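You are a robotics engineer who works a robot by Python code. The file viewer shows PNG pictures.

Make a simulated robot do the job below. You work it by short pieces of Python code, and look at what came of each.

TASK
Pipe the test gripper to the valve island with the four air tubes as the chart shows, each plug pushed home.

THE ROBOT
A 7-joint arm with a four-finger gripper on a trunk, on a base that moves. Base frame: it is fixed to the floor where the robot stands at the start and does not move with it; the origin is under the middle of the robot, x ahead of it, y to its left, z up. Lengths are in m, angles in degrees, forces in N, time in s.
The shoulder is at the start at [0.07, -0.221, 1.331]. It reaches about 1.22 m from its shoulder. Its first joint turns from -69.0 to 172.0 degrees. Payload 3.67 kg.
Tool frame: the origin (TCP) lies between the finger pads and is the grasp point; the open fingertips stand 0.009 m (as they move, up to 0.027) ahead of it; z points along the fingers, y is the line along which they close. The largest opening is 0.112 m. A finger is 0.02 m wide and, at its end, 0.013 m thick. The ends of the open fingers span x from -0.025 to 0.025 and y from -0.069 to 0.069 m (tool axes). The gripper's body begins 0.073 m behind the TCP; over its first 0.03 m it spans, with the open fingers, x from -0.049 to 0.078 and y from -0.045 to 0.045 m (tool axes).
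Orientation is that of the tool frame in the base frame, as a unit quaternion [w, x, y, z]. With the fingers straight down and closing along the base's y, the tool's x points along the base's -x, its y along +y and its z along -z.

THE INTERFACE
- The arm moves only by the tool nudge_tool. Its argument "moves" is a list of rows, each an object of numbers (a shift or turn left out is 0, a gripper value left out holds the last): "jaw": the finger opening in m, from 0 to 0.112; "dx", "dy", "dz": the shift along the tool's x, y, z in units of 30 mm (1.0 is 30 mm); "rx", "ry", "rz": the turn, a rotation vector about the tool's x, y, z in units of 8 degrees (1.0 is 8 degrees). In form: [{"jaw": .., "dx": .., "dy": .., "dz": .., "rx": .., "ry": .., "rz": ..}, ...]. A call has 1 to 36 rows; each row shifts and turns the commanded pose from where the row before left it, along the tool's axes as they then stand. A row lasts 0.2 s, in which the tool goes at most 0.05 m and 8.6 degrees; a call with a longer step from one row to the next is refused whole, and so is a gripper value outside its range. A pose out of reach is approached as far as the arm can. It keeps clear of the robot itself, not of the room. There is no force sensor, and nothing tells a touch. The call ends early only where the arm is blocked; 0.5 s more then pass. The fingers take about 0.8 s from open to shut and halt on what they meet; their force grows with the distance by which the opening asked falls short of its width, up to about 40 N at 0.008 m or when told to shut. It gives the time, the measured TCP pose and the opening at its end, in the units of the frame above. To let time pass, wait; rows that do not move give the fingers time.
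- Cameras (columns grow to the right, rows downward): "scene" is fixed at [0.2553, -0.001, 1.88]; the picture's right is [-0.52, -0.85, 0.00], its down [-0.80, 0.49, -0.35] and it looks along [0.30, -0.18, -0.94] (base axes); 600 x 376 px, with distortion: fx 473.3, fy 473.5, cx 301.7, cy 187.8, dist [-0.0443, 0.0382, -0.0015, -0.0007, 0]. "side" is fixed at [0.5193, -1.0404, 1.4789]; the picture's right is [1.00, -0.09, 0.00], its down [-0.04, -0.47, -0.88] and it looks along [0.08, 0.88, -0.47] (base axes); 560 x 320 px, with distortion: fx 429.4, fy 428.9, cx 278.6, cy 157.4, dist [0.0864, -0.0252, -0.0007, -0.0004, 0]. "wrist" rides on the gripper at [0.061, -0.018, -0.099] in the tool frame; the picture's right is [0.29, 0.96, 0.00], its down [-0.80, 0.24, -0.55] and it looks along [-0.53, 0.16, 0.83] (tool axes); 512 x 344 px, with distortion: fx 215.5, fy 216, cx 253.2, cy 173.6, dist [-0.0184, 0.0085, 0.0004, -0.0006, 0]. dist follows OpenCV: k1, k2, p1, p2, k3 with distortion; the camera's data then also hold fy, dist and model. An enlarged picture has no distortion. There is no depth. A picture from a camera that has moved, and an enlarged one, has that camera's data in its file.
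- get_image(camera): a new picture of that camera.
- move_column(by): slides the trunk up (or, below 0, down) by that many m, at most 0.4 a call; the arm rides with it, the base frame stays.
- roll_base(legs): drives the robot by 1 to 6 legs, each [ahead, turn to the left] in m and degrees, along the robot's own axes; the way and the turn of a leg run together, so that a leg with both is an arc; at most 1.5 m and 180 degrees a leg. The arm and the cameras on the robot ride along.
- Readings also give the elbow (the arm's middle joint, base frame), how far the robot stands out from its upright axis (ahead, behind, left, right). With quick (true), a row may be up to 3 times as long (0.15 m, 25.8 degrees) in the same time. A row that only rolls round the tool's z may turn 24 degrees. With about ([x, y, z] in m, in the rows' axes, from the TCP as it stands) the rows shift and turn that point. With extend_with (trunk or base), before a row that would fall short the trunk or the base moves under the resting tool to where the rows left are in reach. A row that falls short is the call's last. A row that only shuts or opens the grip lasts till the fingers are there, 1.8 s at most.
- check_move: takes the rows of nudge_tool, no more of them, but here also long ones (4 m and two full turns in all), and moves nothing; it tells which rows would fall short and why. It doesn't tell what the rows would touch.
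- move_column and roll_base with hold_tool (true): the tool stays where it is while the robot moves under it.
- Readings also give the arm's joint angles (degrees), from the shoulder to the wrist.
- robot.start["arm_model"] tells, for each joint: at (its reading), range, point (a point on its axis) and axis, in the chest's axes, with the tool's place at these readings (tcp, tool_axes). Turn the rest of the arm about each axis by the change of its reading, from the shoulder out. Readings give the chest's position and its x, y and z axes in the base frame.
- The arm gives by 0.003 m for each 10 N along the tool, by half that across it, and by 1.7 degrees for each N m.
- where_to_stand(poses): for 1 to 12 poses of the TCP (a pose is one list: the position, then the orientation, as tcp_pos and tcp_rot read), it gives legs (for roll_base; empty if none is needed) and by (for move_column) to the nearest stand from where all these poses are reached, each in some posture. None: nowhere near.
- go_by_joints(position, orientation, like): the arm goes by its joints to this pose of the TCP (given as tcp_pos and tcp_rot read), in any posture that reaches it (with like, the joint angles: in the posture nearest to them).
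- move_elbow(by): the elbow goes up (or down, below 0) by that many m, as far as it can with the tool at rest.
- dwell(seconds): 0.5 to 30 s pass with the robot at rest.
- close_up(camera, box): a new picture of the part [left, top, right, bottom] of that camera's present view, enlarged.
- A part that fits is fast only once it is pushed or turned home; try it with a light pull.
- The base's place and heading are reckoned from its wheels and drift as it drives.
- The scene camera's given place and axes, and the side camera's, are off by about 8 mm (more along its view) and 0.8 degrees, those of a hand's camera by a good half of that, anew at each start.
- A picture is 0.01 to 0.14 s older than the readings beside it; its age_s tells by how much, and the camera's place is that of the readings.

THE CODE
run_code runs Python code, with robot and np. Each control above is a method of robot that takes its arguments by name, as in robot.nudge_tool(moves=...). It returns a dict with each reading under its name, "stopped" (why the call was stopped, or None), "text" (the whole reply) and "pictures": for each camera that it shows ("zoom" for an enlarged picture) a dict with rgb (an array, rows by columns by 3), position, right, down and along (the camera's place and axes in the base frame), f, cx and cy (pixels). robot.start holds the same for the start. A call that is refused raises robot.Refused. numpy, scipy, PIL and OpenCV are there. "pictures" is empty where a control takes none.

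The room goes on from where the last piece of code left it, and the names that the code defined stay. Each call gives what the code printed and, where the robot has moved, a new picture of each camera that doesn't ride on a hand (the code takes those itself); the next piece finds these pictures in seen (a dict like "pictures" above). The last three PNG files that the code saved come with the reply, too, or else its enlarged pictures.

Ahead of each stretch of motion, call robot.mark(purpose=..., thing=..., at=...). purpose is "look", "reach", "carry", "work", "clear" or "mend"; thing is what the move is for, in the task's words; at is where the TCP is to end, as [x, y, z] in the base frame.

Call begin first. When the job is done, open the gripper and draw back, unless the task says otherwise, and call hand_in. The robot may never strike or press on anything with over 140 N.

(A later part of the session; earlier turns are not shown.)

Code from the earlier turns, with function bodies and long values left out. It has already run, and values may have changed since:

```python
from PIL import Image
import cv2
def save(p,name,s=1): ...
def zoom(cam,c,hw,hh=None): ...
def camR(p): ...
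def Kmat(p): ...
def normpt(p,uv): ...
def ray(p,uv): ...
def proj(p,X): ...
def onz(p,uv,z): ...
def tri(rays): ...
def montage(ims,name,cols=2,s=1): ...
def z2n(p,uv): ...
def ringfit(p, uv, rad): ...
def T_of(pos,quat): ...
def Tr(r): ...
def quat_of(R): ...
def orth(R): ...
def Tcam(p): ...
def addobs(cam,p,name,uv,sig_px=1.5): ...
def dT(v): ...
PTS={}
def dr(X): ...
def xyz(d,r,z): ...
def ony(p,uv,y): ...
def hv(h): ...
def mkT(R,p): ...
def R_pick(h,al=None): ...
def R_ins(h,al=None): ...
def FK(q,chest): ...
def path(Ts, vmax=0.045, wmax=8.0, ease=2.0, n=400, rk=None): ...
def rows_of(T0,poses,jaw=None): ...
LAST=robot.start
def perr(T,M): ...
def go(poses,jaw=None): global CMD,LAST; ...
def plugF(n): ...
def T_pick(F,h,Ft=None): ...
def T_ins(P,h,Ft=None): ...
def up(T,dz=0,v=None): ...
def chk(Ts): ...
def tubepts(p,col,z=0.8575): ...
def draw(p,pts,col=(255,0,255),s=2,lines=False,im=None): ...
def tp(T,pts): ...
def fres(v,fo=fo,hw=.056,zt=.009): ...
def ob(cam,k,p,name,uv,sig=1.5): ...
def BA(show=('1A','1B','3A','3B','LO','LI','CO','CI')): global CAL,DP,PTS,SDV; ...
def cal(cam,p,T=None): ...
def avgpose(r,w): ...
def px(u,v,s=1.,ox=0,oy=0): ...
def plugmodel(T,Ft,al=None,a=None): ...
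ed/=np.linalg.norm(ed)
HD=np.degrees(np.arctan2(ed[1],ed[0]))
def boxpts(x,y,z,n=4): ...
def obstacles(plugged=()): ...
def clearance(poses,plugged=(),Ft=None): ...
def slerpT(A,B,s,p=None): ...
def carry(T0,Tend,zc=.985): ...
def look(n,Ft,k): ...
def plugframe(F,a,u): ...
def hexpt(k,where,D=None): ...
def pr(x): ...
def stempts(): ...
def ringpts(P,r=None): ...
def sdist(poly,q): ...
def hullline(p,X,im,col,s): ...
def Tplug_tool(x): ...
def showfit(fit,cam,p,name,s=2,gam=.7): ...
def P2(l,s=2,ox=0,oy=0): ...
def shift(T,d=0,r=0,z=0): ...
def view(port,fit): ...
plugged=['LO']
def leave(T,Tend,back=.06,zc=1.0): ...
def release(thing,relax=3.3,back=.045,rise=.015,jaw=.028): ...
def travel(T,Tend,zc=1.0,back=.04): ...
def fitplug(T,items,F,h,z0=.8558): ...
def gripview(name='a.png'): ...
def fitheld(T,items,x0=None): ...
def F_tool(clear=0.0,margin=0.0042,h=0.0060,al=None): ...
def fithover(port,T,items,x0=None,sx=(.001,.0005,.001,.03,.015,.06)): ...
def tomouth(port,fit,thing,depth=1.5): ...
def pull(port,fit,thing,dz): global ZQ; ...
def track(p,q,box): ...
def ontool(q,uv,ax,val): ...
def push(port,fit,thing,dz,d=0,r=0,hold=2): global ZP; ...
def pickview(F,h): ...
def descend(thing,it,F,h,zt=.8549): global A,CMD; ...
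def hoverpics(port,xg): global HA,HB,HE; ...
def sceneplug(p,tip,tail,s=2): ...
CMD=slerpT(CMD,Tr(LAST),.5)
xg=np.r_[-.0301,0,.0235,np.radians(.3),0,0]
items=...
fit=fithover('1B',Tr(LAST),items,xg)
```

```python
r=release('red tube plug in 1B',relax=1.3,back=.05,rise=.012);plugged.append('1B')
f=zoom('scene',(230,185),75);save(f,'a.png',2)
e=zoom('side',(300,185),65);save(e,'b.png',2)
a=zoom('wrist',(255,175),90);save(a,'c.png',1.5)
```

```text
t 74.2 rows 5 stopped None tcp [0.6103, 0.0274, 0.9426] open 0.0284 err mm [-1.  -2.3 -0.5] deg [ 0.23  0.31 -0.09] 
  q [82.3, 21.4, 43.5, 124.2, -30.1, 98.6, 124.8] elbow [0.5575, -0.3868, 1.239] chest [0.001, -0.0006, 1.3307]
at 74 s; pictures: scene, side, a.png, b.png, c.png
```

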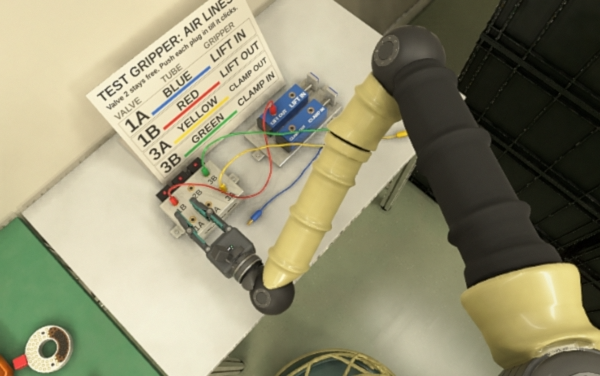

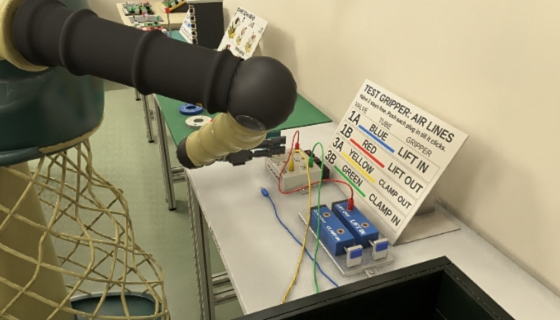

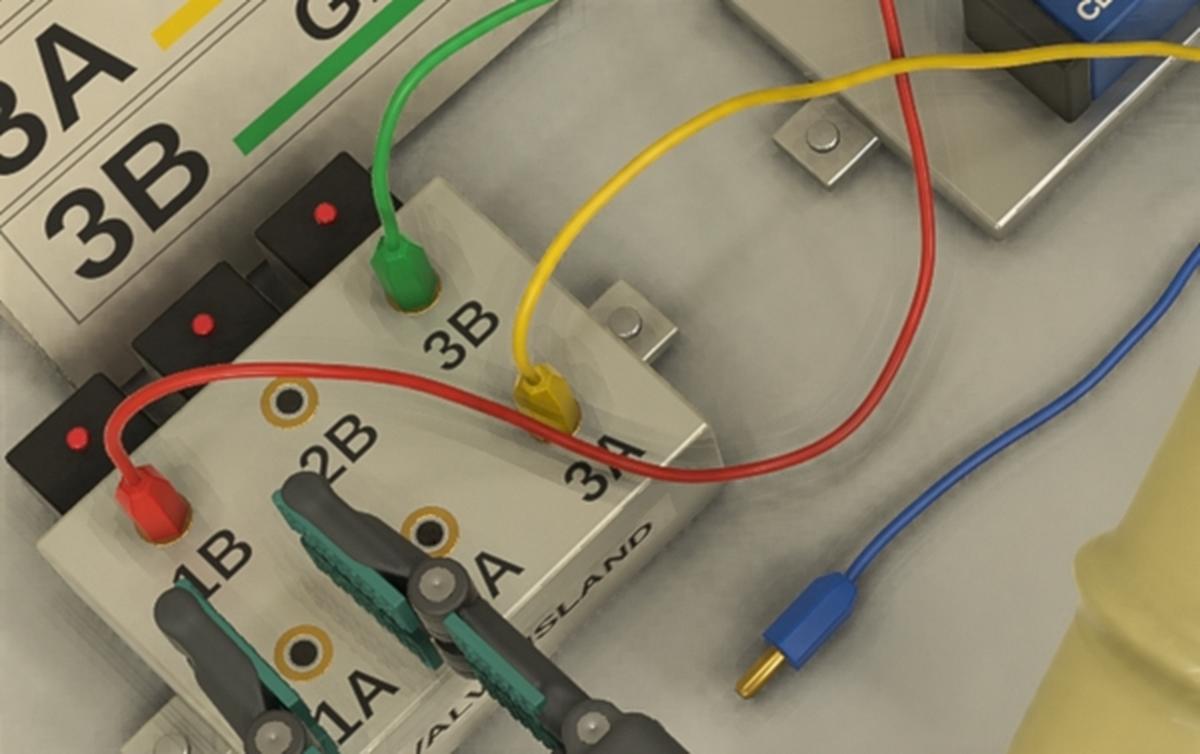

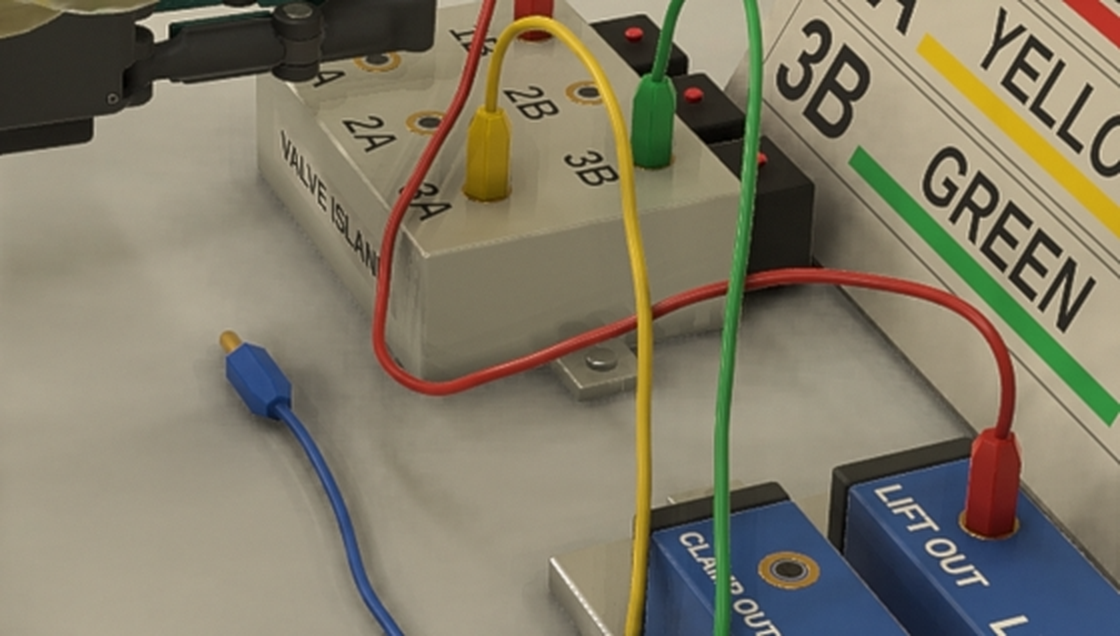

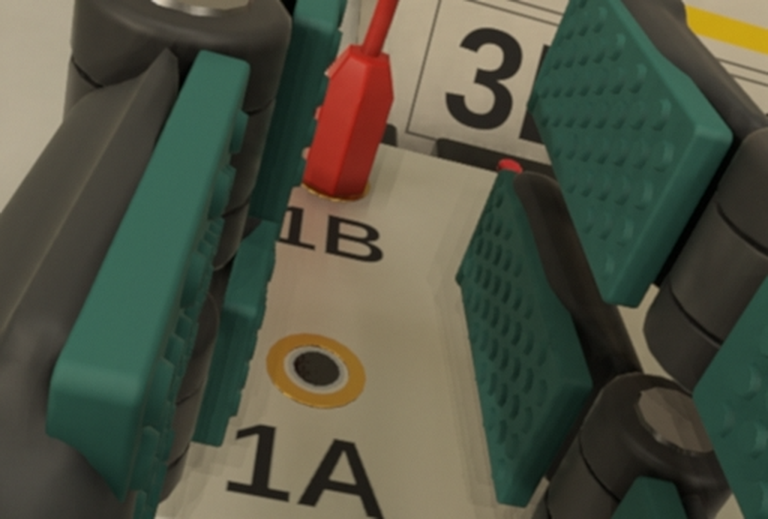

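```python
def cmask(p,col):
    hsv=cv2.cvtColor(p['rgb'],cv2.COLOR_RGB2HSV).astype(int);h,s=hsv[...,0],hsv[...,1]
    return {'r':((h<7)|(h>172))&(s>130),'g':(h>50)&(h<80)&(s>110),'b':(h>100)&(h<125)&(s>110),'y':(h>20)&(h<30)&(s>170)}[col]
def tube3d(ps,pe,col,uvs):
    qs,qe=cal('scene',ps),cal('side',pe);m=cmask(pe,col);out=[]
    for uv in uvs:
        zs=np.arange(.85,1.06,.001);X=np.array([onz(qs,P2(uv)[0],z) for z in zs]);u=np.round(proj(qe,X)).astype(int)
        ok=(u[:,0]>=0)&(u[:,0]<m.shape[1])&(u[:,1]>=0)&(u[:,1]<m.shape[0]);hit=np.zeros(len(zs),bool);hit[ok]=m[u[ok,1],u[ok,0]]
        idx=np.nonzero(hit)[0];gs=np.split(idx,np.nonzero(np.diff(idx)>1)[0]+1) if len(idx) else []
        print(uv,[np.round(dr(X[g].mean(0)),3).tolist() for g in gs]);out+=[X[gs[0]].mean(0)] if gs else []
    return np.array(out)
RT=tube3d(f,e,'r',[(300,371),(420,386),(530,425),(620,462),(700,476),(790,460),(860,415),(915,320),(928,230)])
F,h=sceneplug(f,(745,692),(848,577));F[2]=.8555;A=T_pick(F,h);H=up(A,.035)
print(tp(np.linalg.inv(A),RT))
```

```text
(300, 371) []
(420, 386) [[0.623, 0.206, 0.951]]
(530, 425) [[0.604, 0.222, 0.926]]
(620, 462) [[0.585, 0.234, 0.908]]
(700, 476) [[0.571, 0.248, 0.896]]
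(790, 460) [[0.565, 0.273, 0.868], [0.561, 0.271, 0.879], [0.56, 0.27, 0.885]]
(860, 415) [[0.553, 0.292, 0.889]]
(915, 320) [[0.561, 0.321, 0.894], [0.546, 0.31, 0.938]]
(928, 230) [[0.572, 0.339, 0.909], [0.551, 0.323, 0.968]]
plug [0.5303 0.2347 0.856 ] 109.58935210732574 len 0.0435248922450664
[[-0.0565 -0.0942 -0.0712]
 [-0.0407 -0.0743 -0.0464]
 [-0.0292 -0.0548 -0.0294]
 [-0.0154 -0.0396 -0.0175]
 [ 0.0108 -0.0322  0.0089]
 [ 0.0277 -0.0196 -0.0129]
 [ 0.0574 -0.025  -0.0187]
 [ 0.0753 -0.0352 -0.0345]]
at 74 s; pictures: none, as the robot has not moved
```

```python
F,h=plugF('bL');print(dr(F),h);h=108.8;F[2]=.8555;A=T_pick(F,h);H=up(A,.019)
CMD=slerpT(CMD,Tr(LAST),.5)
p1=CMD[:3,3]-ed*.07;p1[2]=.98
K2=up(H,.06,-ed*.06);K3=up(H,.003,-ed*.05)
ps=path([CMD,slerpT(CMD,H,.15,p1),slerpT(CMD,H,.85,K2[:3,3]),K3,H]);clearance(ps,plugged)
for T in ps[-7:]: print(dr(T[:3,3]))
c=chk(ps);assert 'every row' in c['text']
robot.mark(purpose='reach',thing='blue tube, left plug',at=A[:3,3].tolist())
r=go(ps,.025);a=pickview(F,h)
e=zoom('side',(280,185),45);save(e,'c.png',2)
```

```text
[0.5302 0.2344 0.8563] 107.89323805243393
  table [52, 64, 78, 83, 83, 82, 81, 79, 77, 74, 72, 70, 67, 62, 52, 30, 20, 19]
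  island [20, 26, 31, 42, 51, 58, 63, 67, 71, 73, 75, 74, 74, 76, 77, 60, 27, 17]
[0.4831 0.2396 0.9575]
[0.4795 0.2494 0.9521]
[0.4767 0.2582 0.9446]
[0.4761 0.2644 0.932 ]
[0.4902 0.2647 0.9074]
[0.5208 0.2647 0.8974]
[0.5316 0.2647 0.8964]
every row is in reach
t 78.4 rows 18 stopped None tcp [0.5851, -0.1045, 0.8961] open 0.0254 err mm [ 0.9  2.4 -0.3] deg [0.21 0.03 0.16] 
  q [64.1, 45.2, 94.3, 119.3, 68.6, 84.3, 145.1] elbow [0.4241, -0.5664, 1.1601] chest [0.0007, -0.0007, 1.3296]
at 78 s; pictures: scene, side, b.png, a.png, c.png
```

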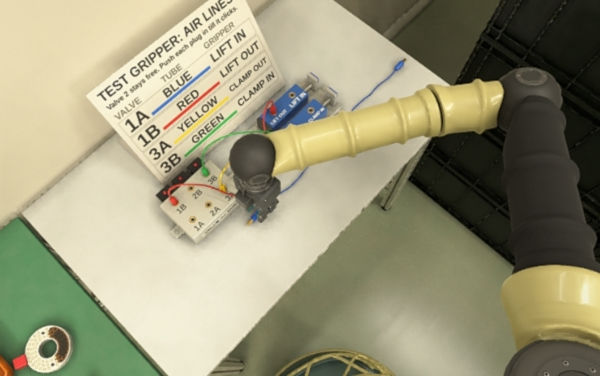

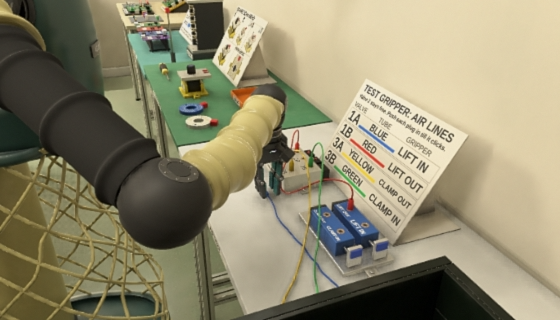

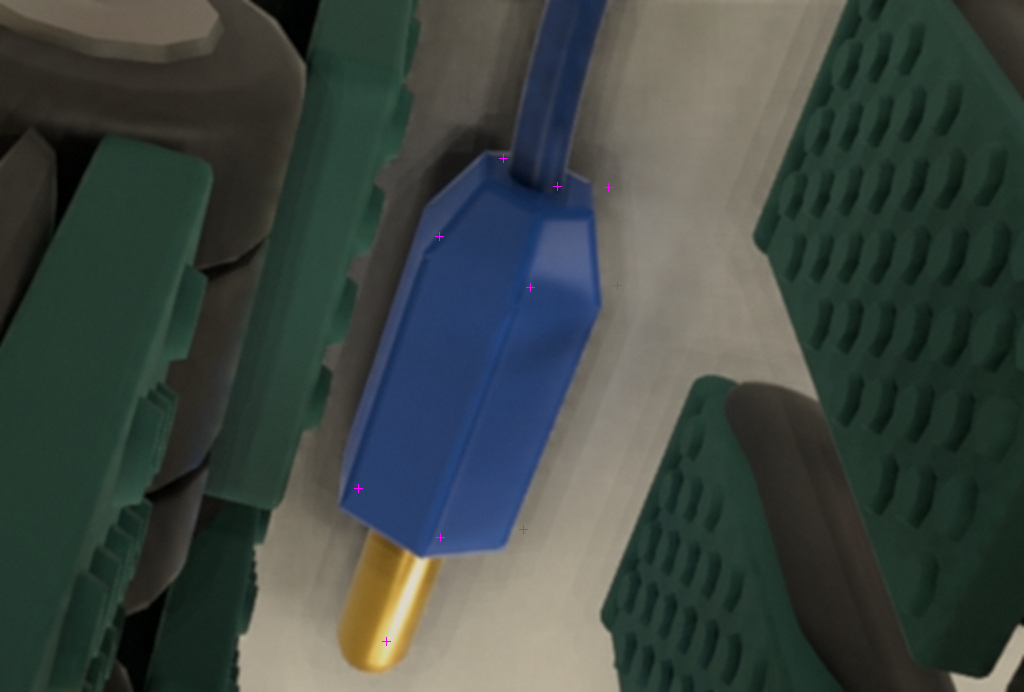

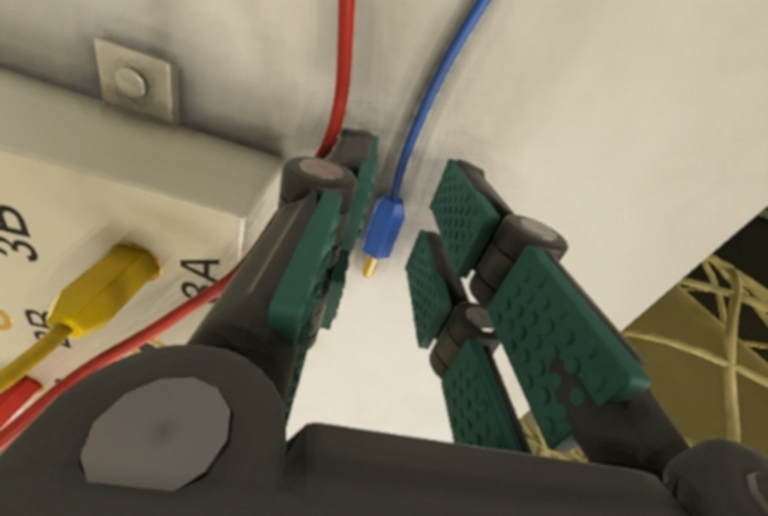

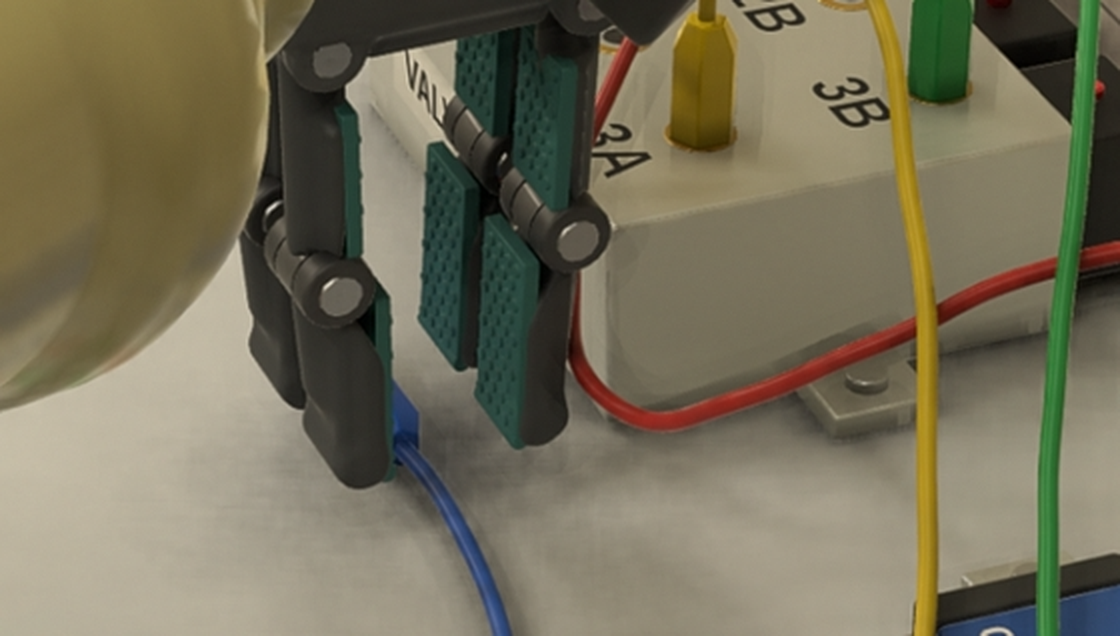

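```python
def descend(thing,it,F,h,zt=.8549):
    global CMD,A
    F2,h2,_=fitplug(Tr(LAST),it,F,h);CMD=slerpT(CMD,Tr(LAST),.65);F2=F2.copy();F2[2]=zt;A=T_pick(F2,h2)
    robot.mark(purpose='reach',thing=thing,at=A[:3,3].tolist())
    go(path([CMD,up(A,.011),A],vmax=.012));return F2,h2
it=[('wrist',a,k,P2(uv)) for k,uv in [((0,'f'),(422,558)),((1,'f'),(505,548)),((-1,'f'),(340,508)),((1,'s'),(601,303)),((0,'t'),(538,212)),((1,'t'),(592,214)),((-1,'t'),(489,183)),('tail',(538,180))]]
F,h=descend('blue tube, left plug',it,F,h)
a=gripview();e=zoom('side',(275,188),30);save(e,'c.png',1.5)
```

```text
plug shift [ 1.9112 -0.9278  0.2833] [-1.3563 -0.0793 -0.6696] res [ 0.4 -0.4 -0.2 -0.2  0.2 -0.1 -0.3  1.5  0.9 -0.4 -0.4 -1.1 -0.6 -0.3 -0.   0.9  0.1 -0.   0.4 -0.  -0.1 -0. ]
t 79.4 rows 4 stopped None tcp [0.5843, -0.105, 0.8788] open 0.0254 err mm [ 0.2 -0.1  2. ] deg [ 0.04  0.02 -0.22] 
  q [62.1, 44.9, 94.3, 118.3, 66.7, 83.7, 145.6] elbow [0.4186, -0.5627, 1.15] chest [-0.0003, -0.002, 1.3329]
at 79 s; pictures: scene, side, a.png, c.png
```

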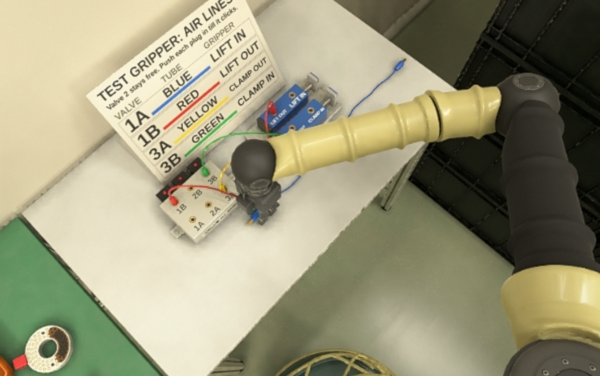

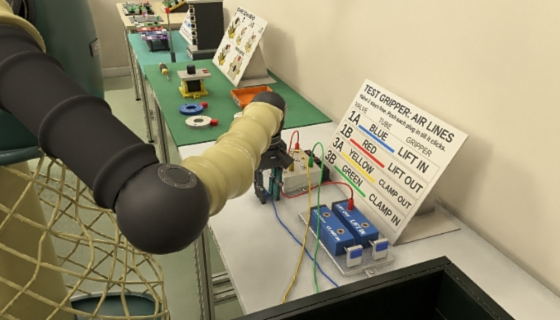

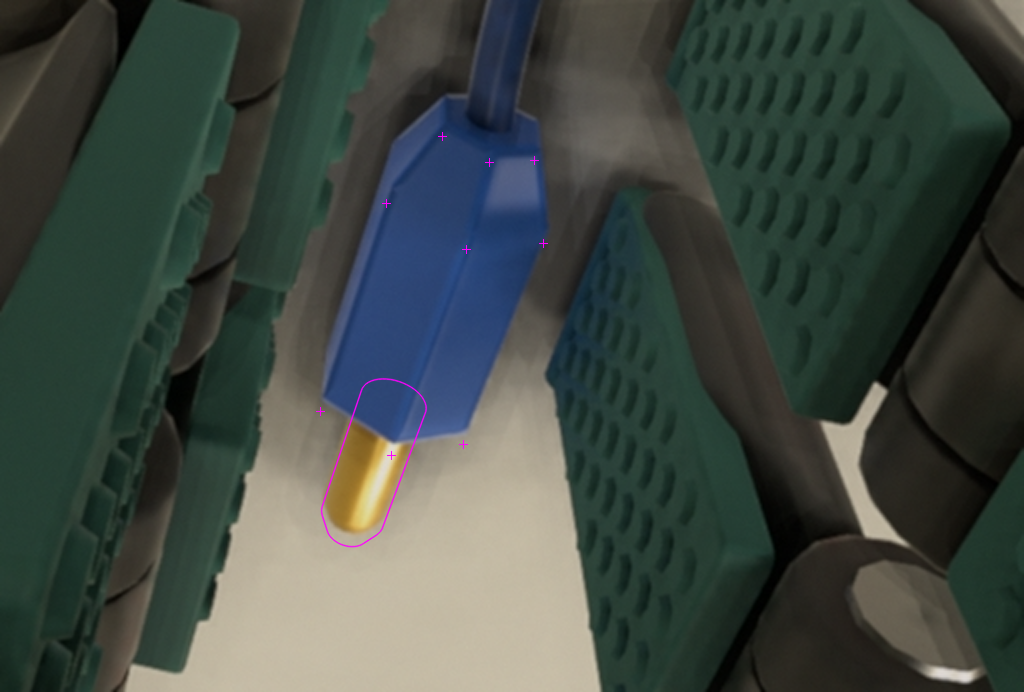

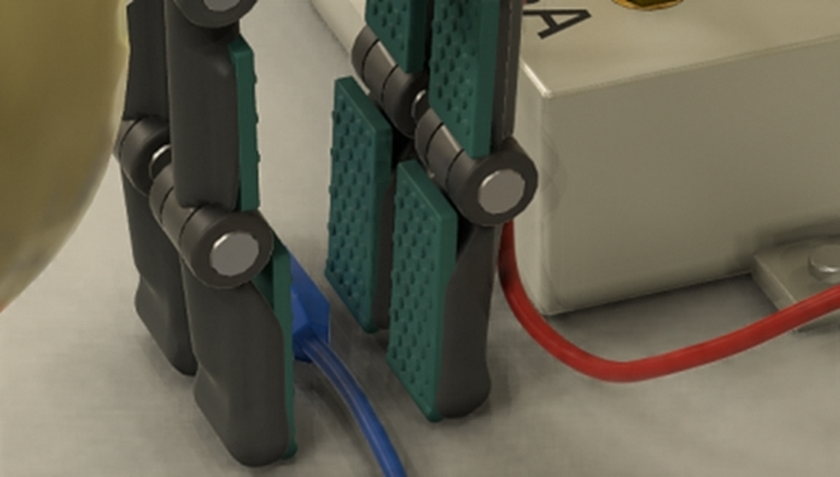

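```python
B0=up(CMD,-.0013,-hv(h)*.0006)
r=go([B0,B0],[.025,0.0]);a=gripview()
xg=np.r_[-.0295,0,.0235,np.radians(.3),0,0];FT=xg[:3].copy()
B=T_ins(PTS['1A'],HD,FT);H=up(B,.0164+.008)
p1=CMD[:3,3]-ed*.025;p1[2]=.965;p2=H[:3,3]-ed*.01;p2[2]=.99
ps=path([CMD,slerpT(CMD,H,.1,p1),slerpT(CMD,H,.92,p2),H]);clearance(ps,plugged,Ft=FT);c=chk(ps)
```

```text
t 80.6 rows 2 stopped None tcp [0.5829, -0.1051, 0.8772] open 0.0147 err mm [-1.4  0.4  1.7] deg [-0.32 -0.28 -0.32] 
  q [62.2, 44.8, 94.1, 118.3, 66.4, 83.9, 146.0] elbow [0.4209, -0.5622, 1.1509] chest [-0.0005, -0.0019, 1.3327]
  table [9, 34, 53, 65, 73, 78, 81, 82, 82, 82, 82, 82, 80, 78, 73, 64, 59]
  island [17, 30, 31, 39, 45, 48, 49, 51, 45, 40, 35, 32, 30, 27, 22, 14, 8]
  3A [38, 51, 58, 53, 49, 47, 48, 50, 53, 53, 50, 50, 52, 55, 60, 62, 60]
every row is in reach
at 81 s; pictures: scene, side, a.png
```

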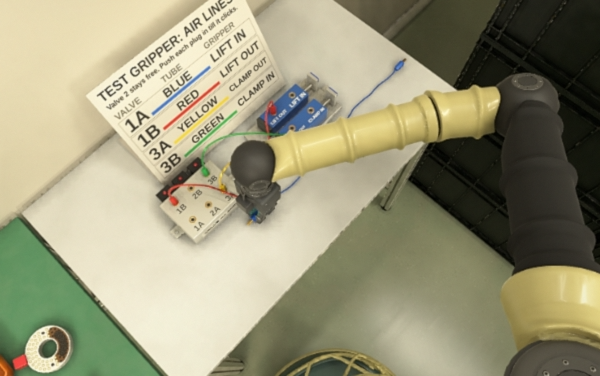

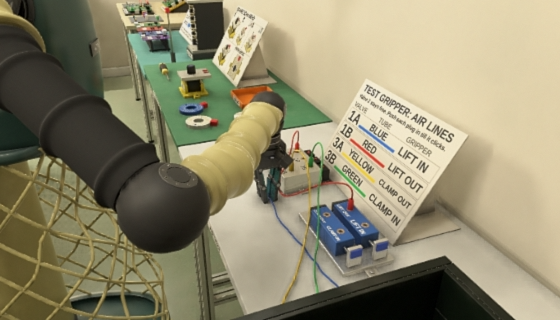

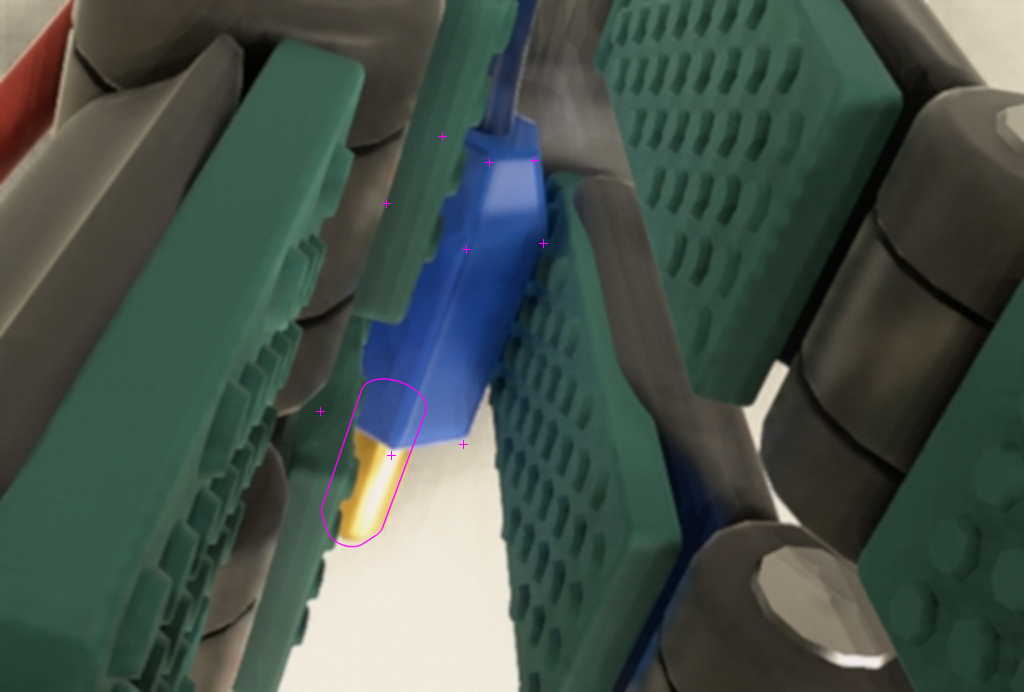

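```python
xg=np.r_[-.0287,0.0001,.0232,np.radians(.3),0,0]
robot.mark(purpose='carry',thing='blue tube plug to valve port 1A',at=B[:3,3].tolist())
r=go(ps);hoverpics('1A',xg)
f=zoom('scene',(290,165),130);save(f,'c.png',2)
```

```text
t 84.4 rows 17 stopped None tcp [0.6031, 0.0306, 0.9533] open 0.0147 err mm [-1.1  1.6 -1.5] deg [ 0.19 -0.02 -0.  ] 
  q [82.0, 22.0, 44.6, 125.5, -30.6, 98.8, 123.1] elbow [0.5538, -0.3937, 1.2337] chest [0.0004, -0.0008, 1.3303]
by readings, tip-port [-0.7314 -1.8586  7.3092]
at 84 s; pictures: scene, side, a.png, b.png, c.png
```

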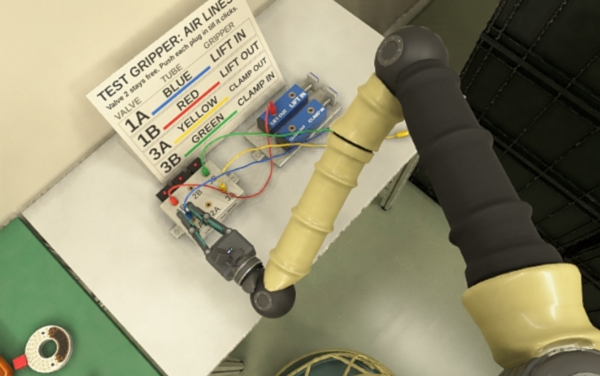

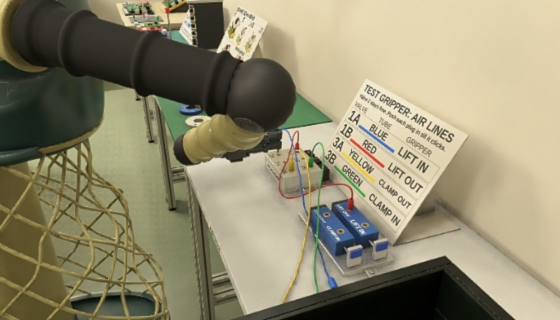

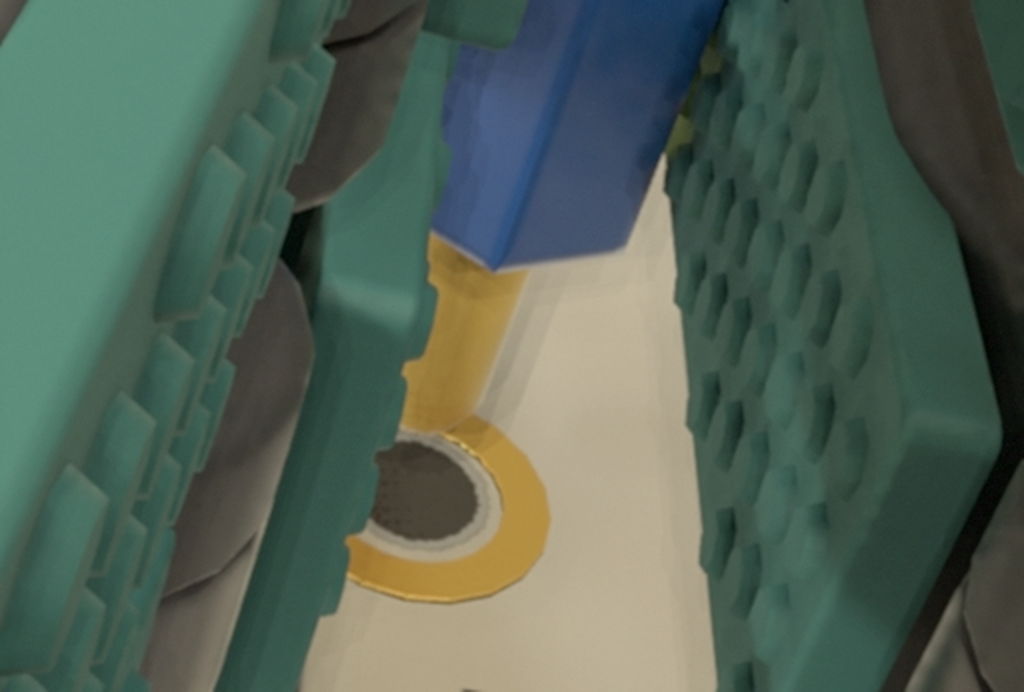

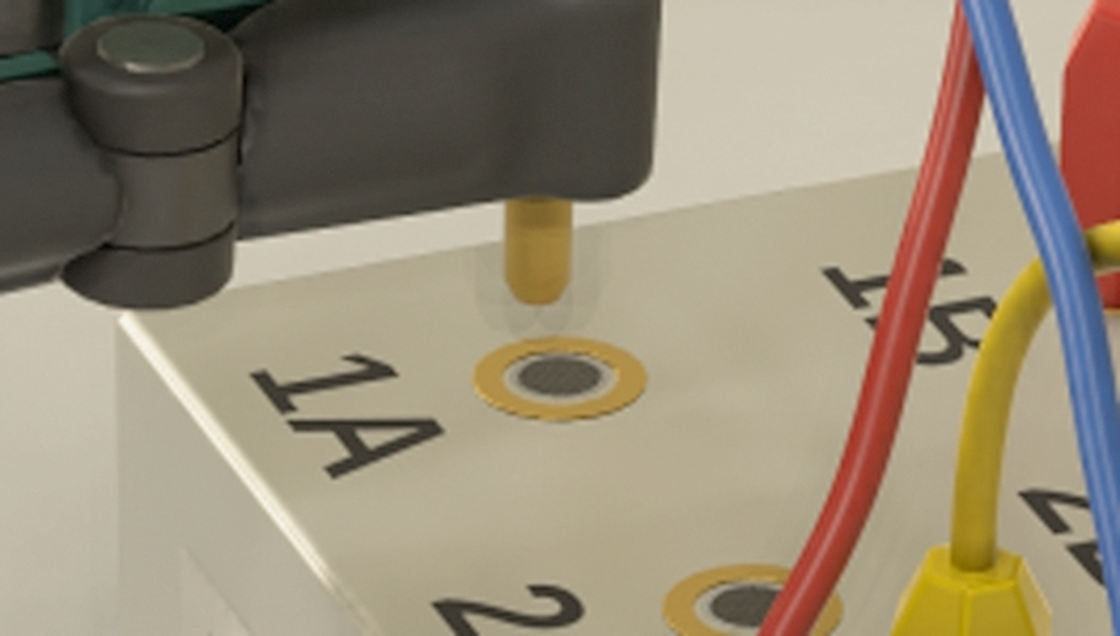

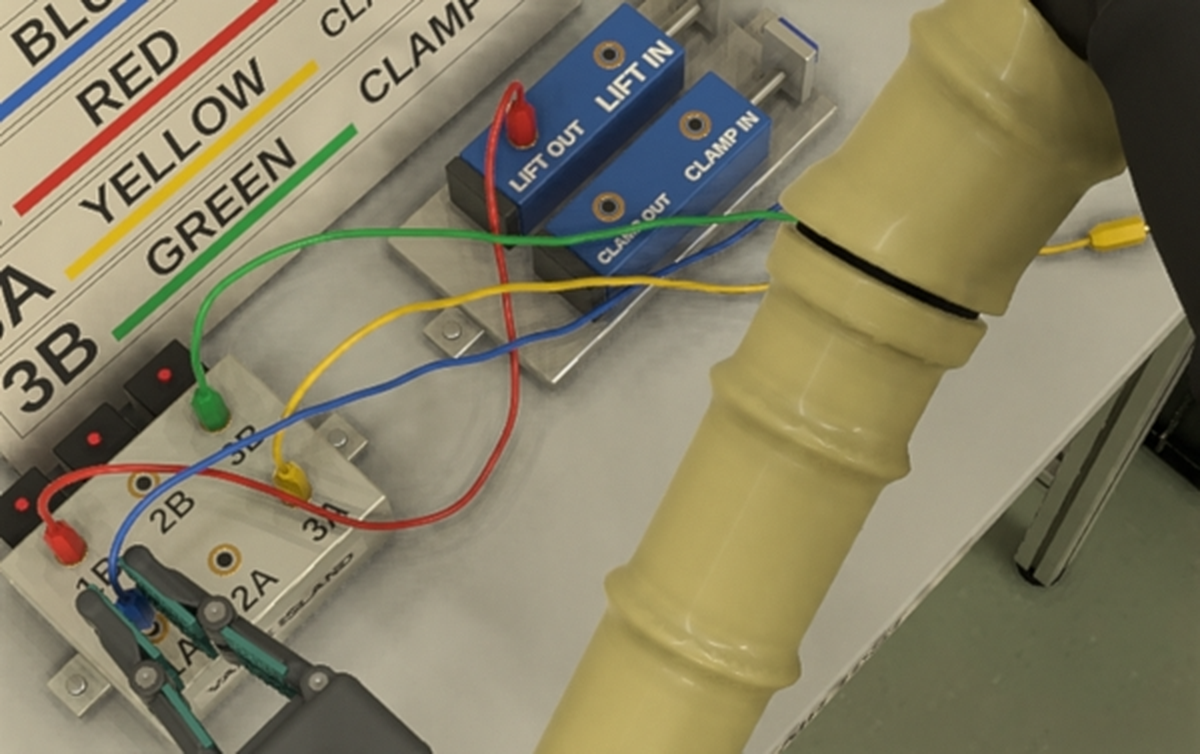

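```python
items=[('wrist',HA,'ring',P2([(474,415),(512,443),(541,480),(550,520),(541,556),(514,585),(470,602),(420,602),(375,592),(348,578)])),
('wrist',HA,'stem',P2([(531,271),(510,325),(481,395),(459,421),(428,431)])),
('wrist',HA,(0,'f'),P2((496,271))),('wrist',HA,(1,'f'),P2((624,250))),
('side',HE,'centre',P2((560,378))),('side',HE,'stem',P2([(505,208),(504,275),(572,206),(571,275),(537,306),(518,300),(557,300)]))]
fit=fithover('1A',Tr(LAST),items,xg)
assert abs(fit['v'][:2]).max()<4
fit['v'][1]+=.6
a,e=tomouth('1A',fit,'blue tube plug to valve port 1A')
```

```text
F tool [-28.2465  -0.0097  22.6574] pitch,yaw,roll [-0.2091 -0.1999  0.4984] port shift [ 0.1094 -0.3364 -0.1838] side shift [0.0589 0.0514 0.0051]
tip-port (d,r,z) mm [-1.51 -1.69  7.97] +- [0.13 0.11 0.13] axis [-0.0024 -0.0066 -1.    ] res [ 0.6  0.3  0.5 -0.2 -0.4 -0.   0.4  0.1  0.8  0.2  0.6  0.3 -0.8  0.5 -0.7  0.2 -0.3  0.3  0.5 -0.3  0.2  0.1  0.4  0.3  0.1  0.3  0.1 -0.2  0.5
 -0.2 -0.5 -0.3 -0.2  0.1  0.   0.2 -0.1  0.  -0.   0.   0.   0.   0. ]
t 85.4 rows 3 stopped None tcp [0.6071, 0.0285, 0.9452] open 0.0147 err mm [ 1.2  0.1 -0.2] deg [ 0.17  0.14 -0.  ] 
  q [81.5, 22.0, 44.4, 124.6, -30.8, 98.5, 123.5] elbow [0.5527, -0.3912, 1.2342] chest [0.0005, -0.0008, 1.3303]
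moved [ 3.2608  3.1269 -8.1   ]
at 85 s; pictures: scene, side, a.png, b.png
```

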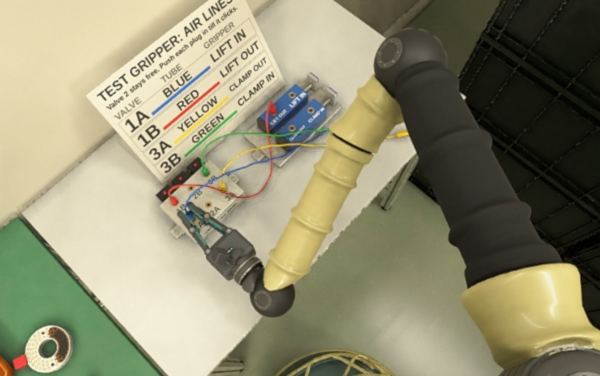

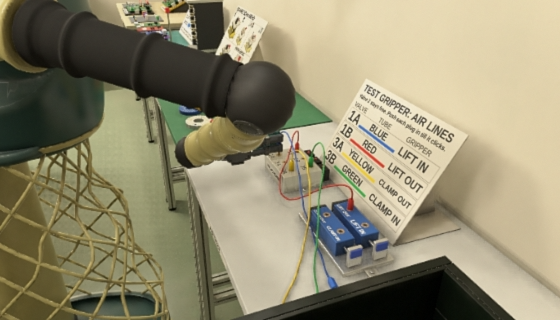

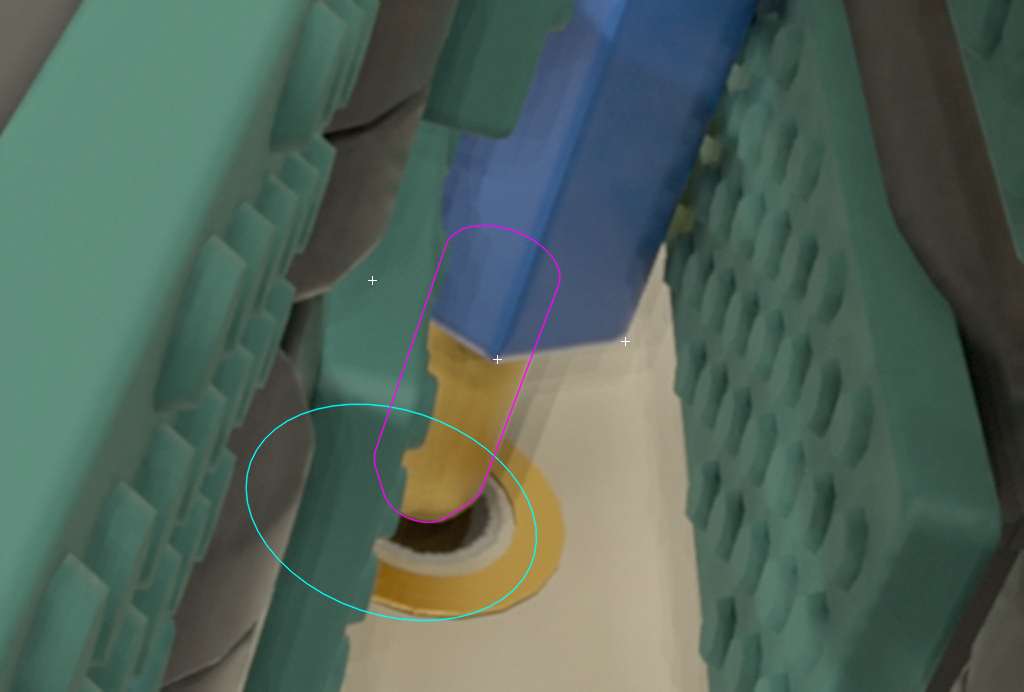

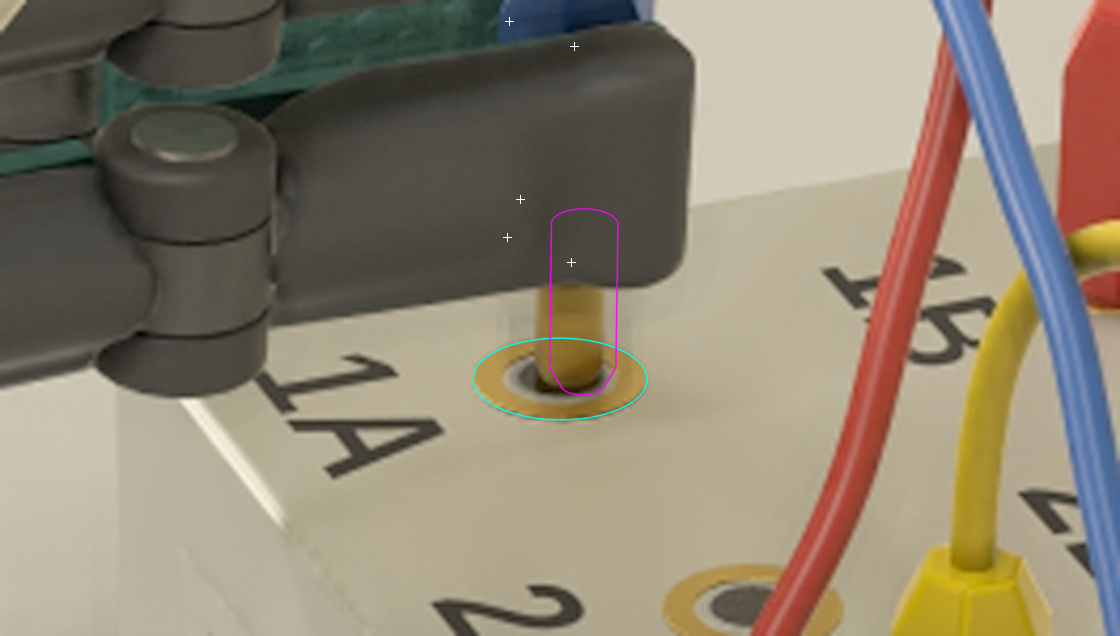

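```python
push('1A',fit,'blue tube plug into valve port 1A',27,-.8,0,hold=1)
```

```text
t 87.1 rows 8 stopped None tcp [0.6052, 0.03, 0.9283] open 0.0147 err mm [0.  1.8 9.9] deg [ 0.35 -1.72 -0.25] 
  q [79.5, 21.1, 43.6, 122.2, -33.4, 99.8, 124.0] elbow [0.5527, -0.3836, 1.2173] chest [-0.0016, -0.001, 1.3309]
moved [ -1.4095  -1.9681 -16.9   ]
face - port mm [ 1.2244 -0.1625  0.0076]
at 87 s; pictures: scene, side, a.png, b.png
```

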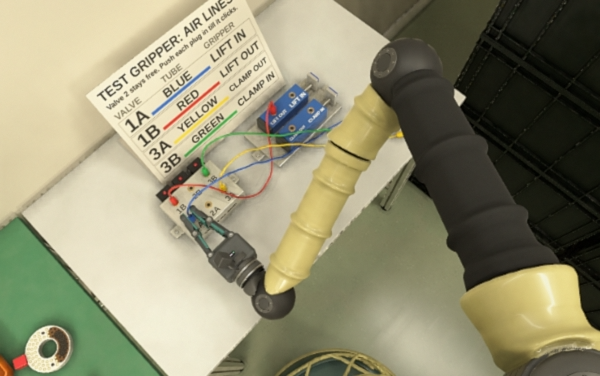

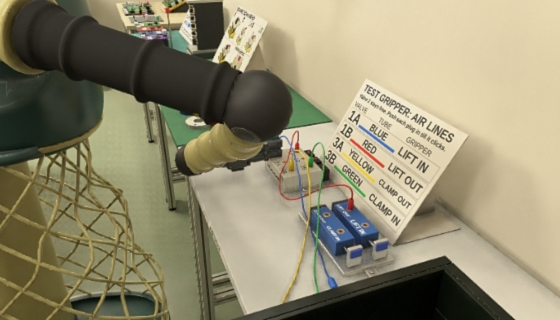

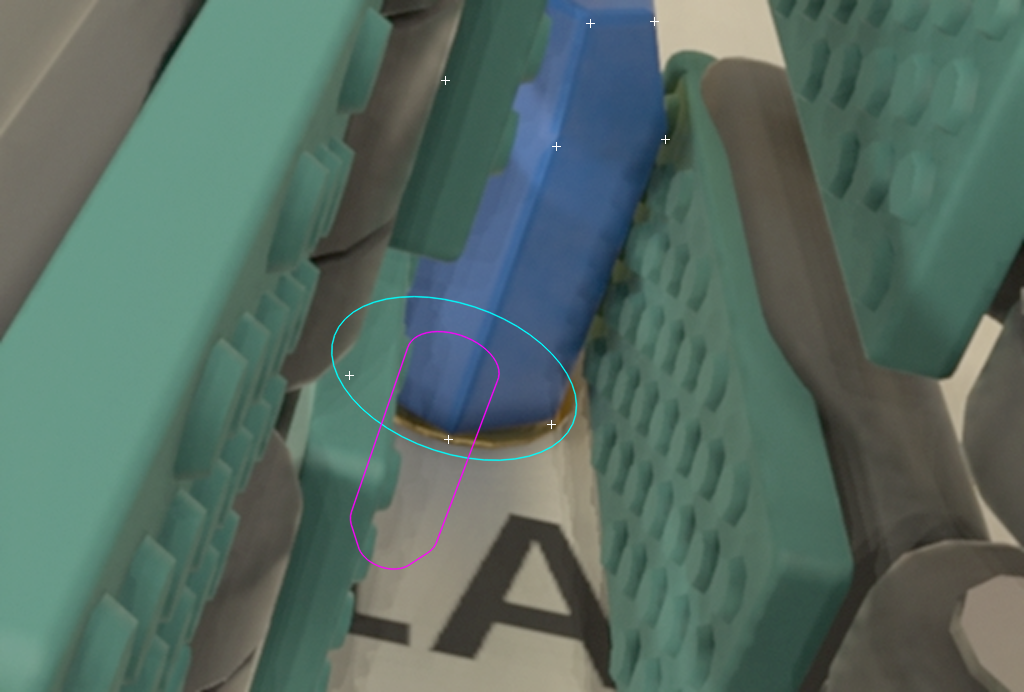

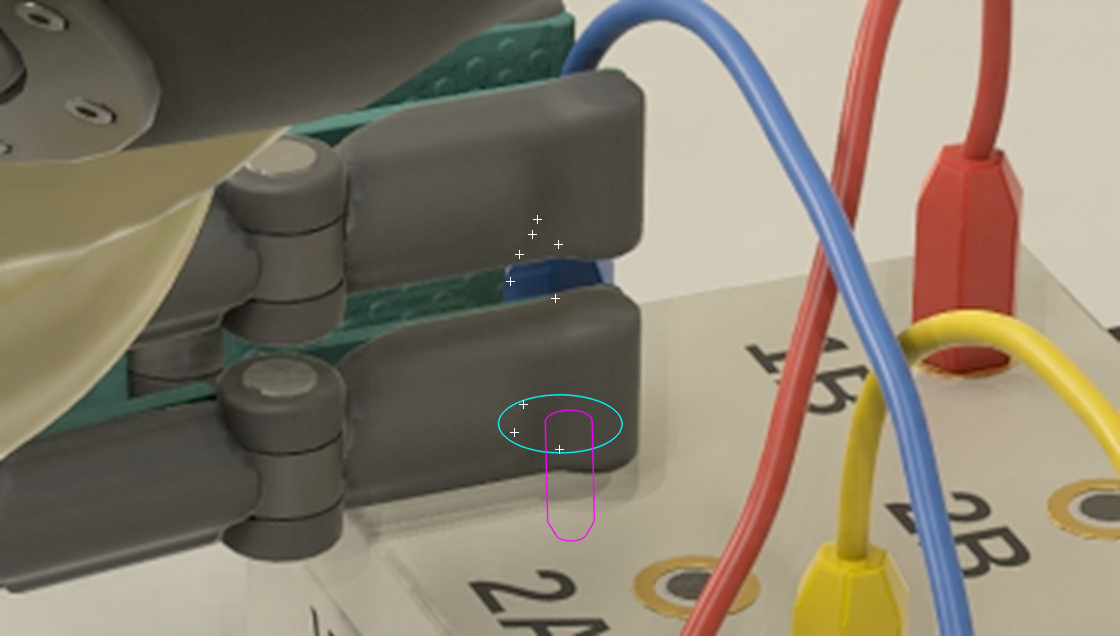

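```python
pull('1A',fit,'blue tube plug in 1A, light pull',12)
s,_=track(ZP[0],ZQ[0],(215,235,300,320));Image.open('a.png').save('c.png')
assert s[1]<5.5
r=release('blue tube plug in 1A',relax=1.3,back=.045,rise=.014);plugged.append('1A')
e=zoom('side',(325,240),85,60);save(e,'a.png',2)
f=zoom('scene',(330,130),100);save(f,'b.png',2)
```

```text
t 88.0 rows 3 stopped None tcp [0.605, 0.0286, 0.9298] open 0.0147 err mm [-0.2  0.4 -0.6] deg [ 0.18 -0.51  0.08] 
  q [80.1, 21.6, 43.8, 123.1, -32.5, 98.8, 123.9] elbow [0.548, -0.3882, 1.221] chest [0.0013, -0.0004, 1.3302]
moved [-0.5804  1.2896  1.5   ]
face - port mm [0.0398 0.9128 1.0457]
px shift wrist (6 px = 1 mm) (array([-2.7771,  3.7813], dtype=float32), 0.98)
t 89.7 rows 5 stopped None tcp [0.5628, 0.0155, 0.9419] open 0.0285 err mm [ 0.9 -0.2 -1.2] deg [ 0.13 -0.19 -0.4 ] 
  q [79.5, 22.2, 42.2, 128.2, -34.0, 103.7, 122.0] elbow [0.5473, -0.3932, 1.2146] chest [0.001, -0.0008, 1.3315]
at 90 s; pictures: scene, side, c.png, a.png, b.png
```

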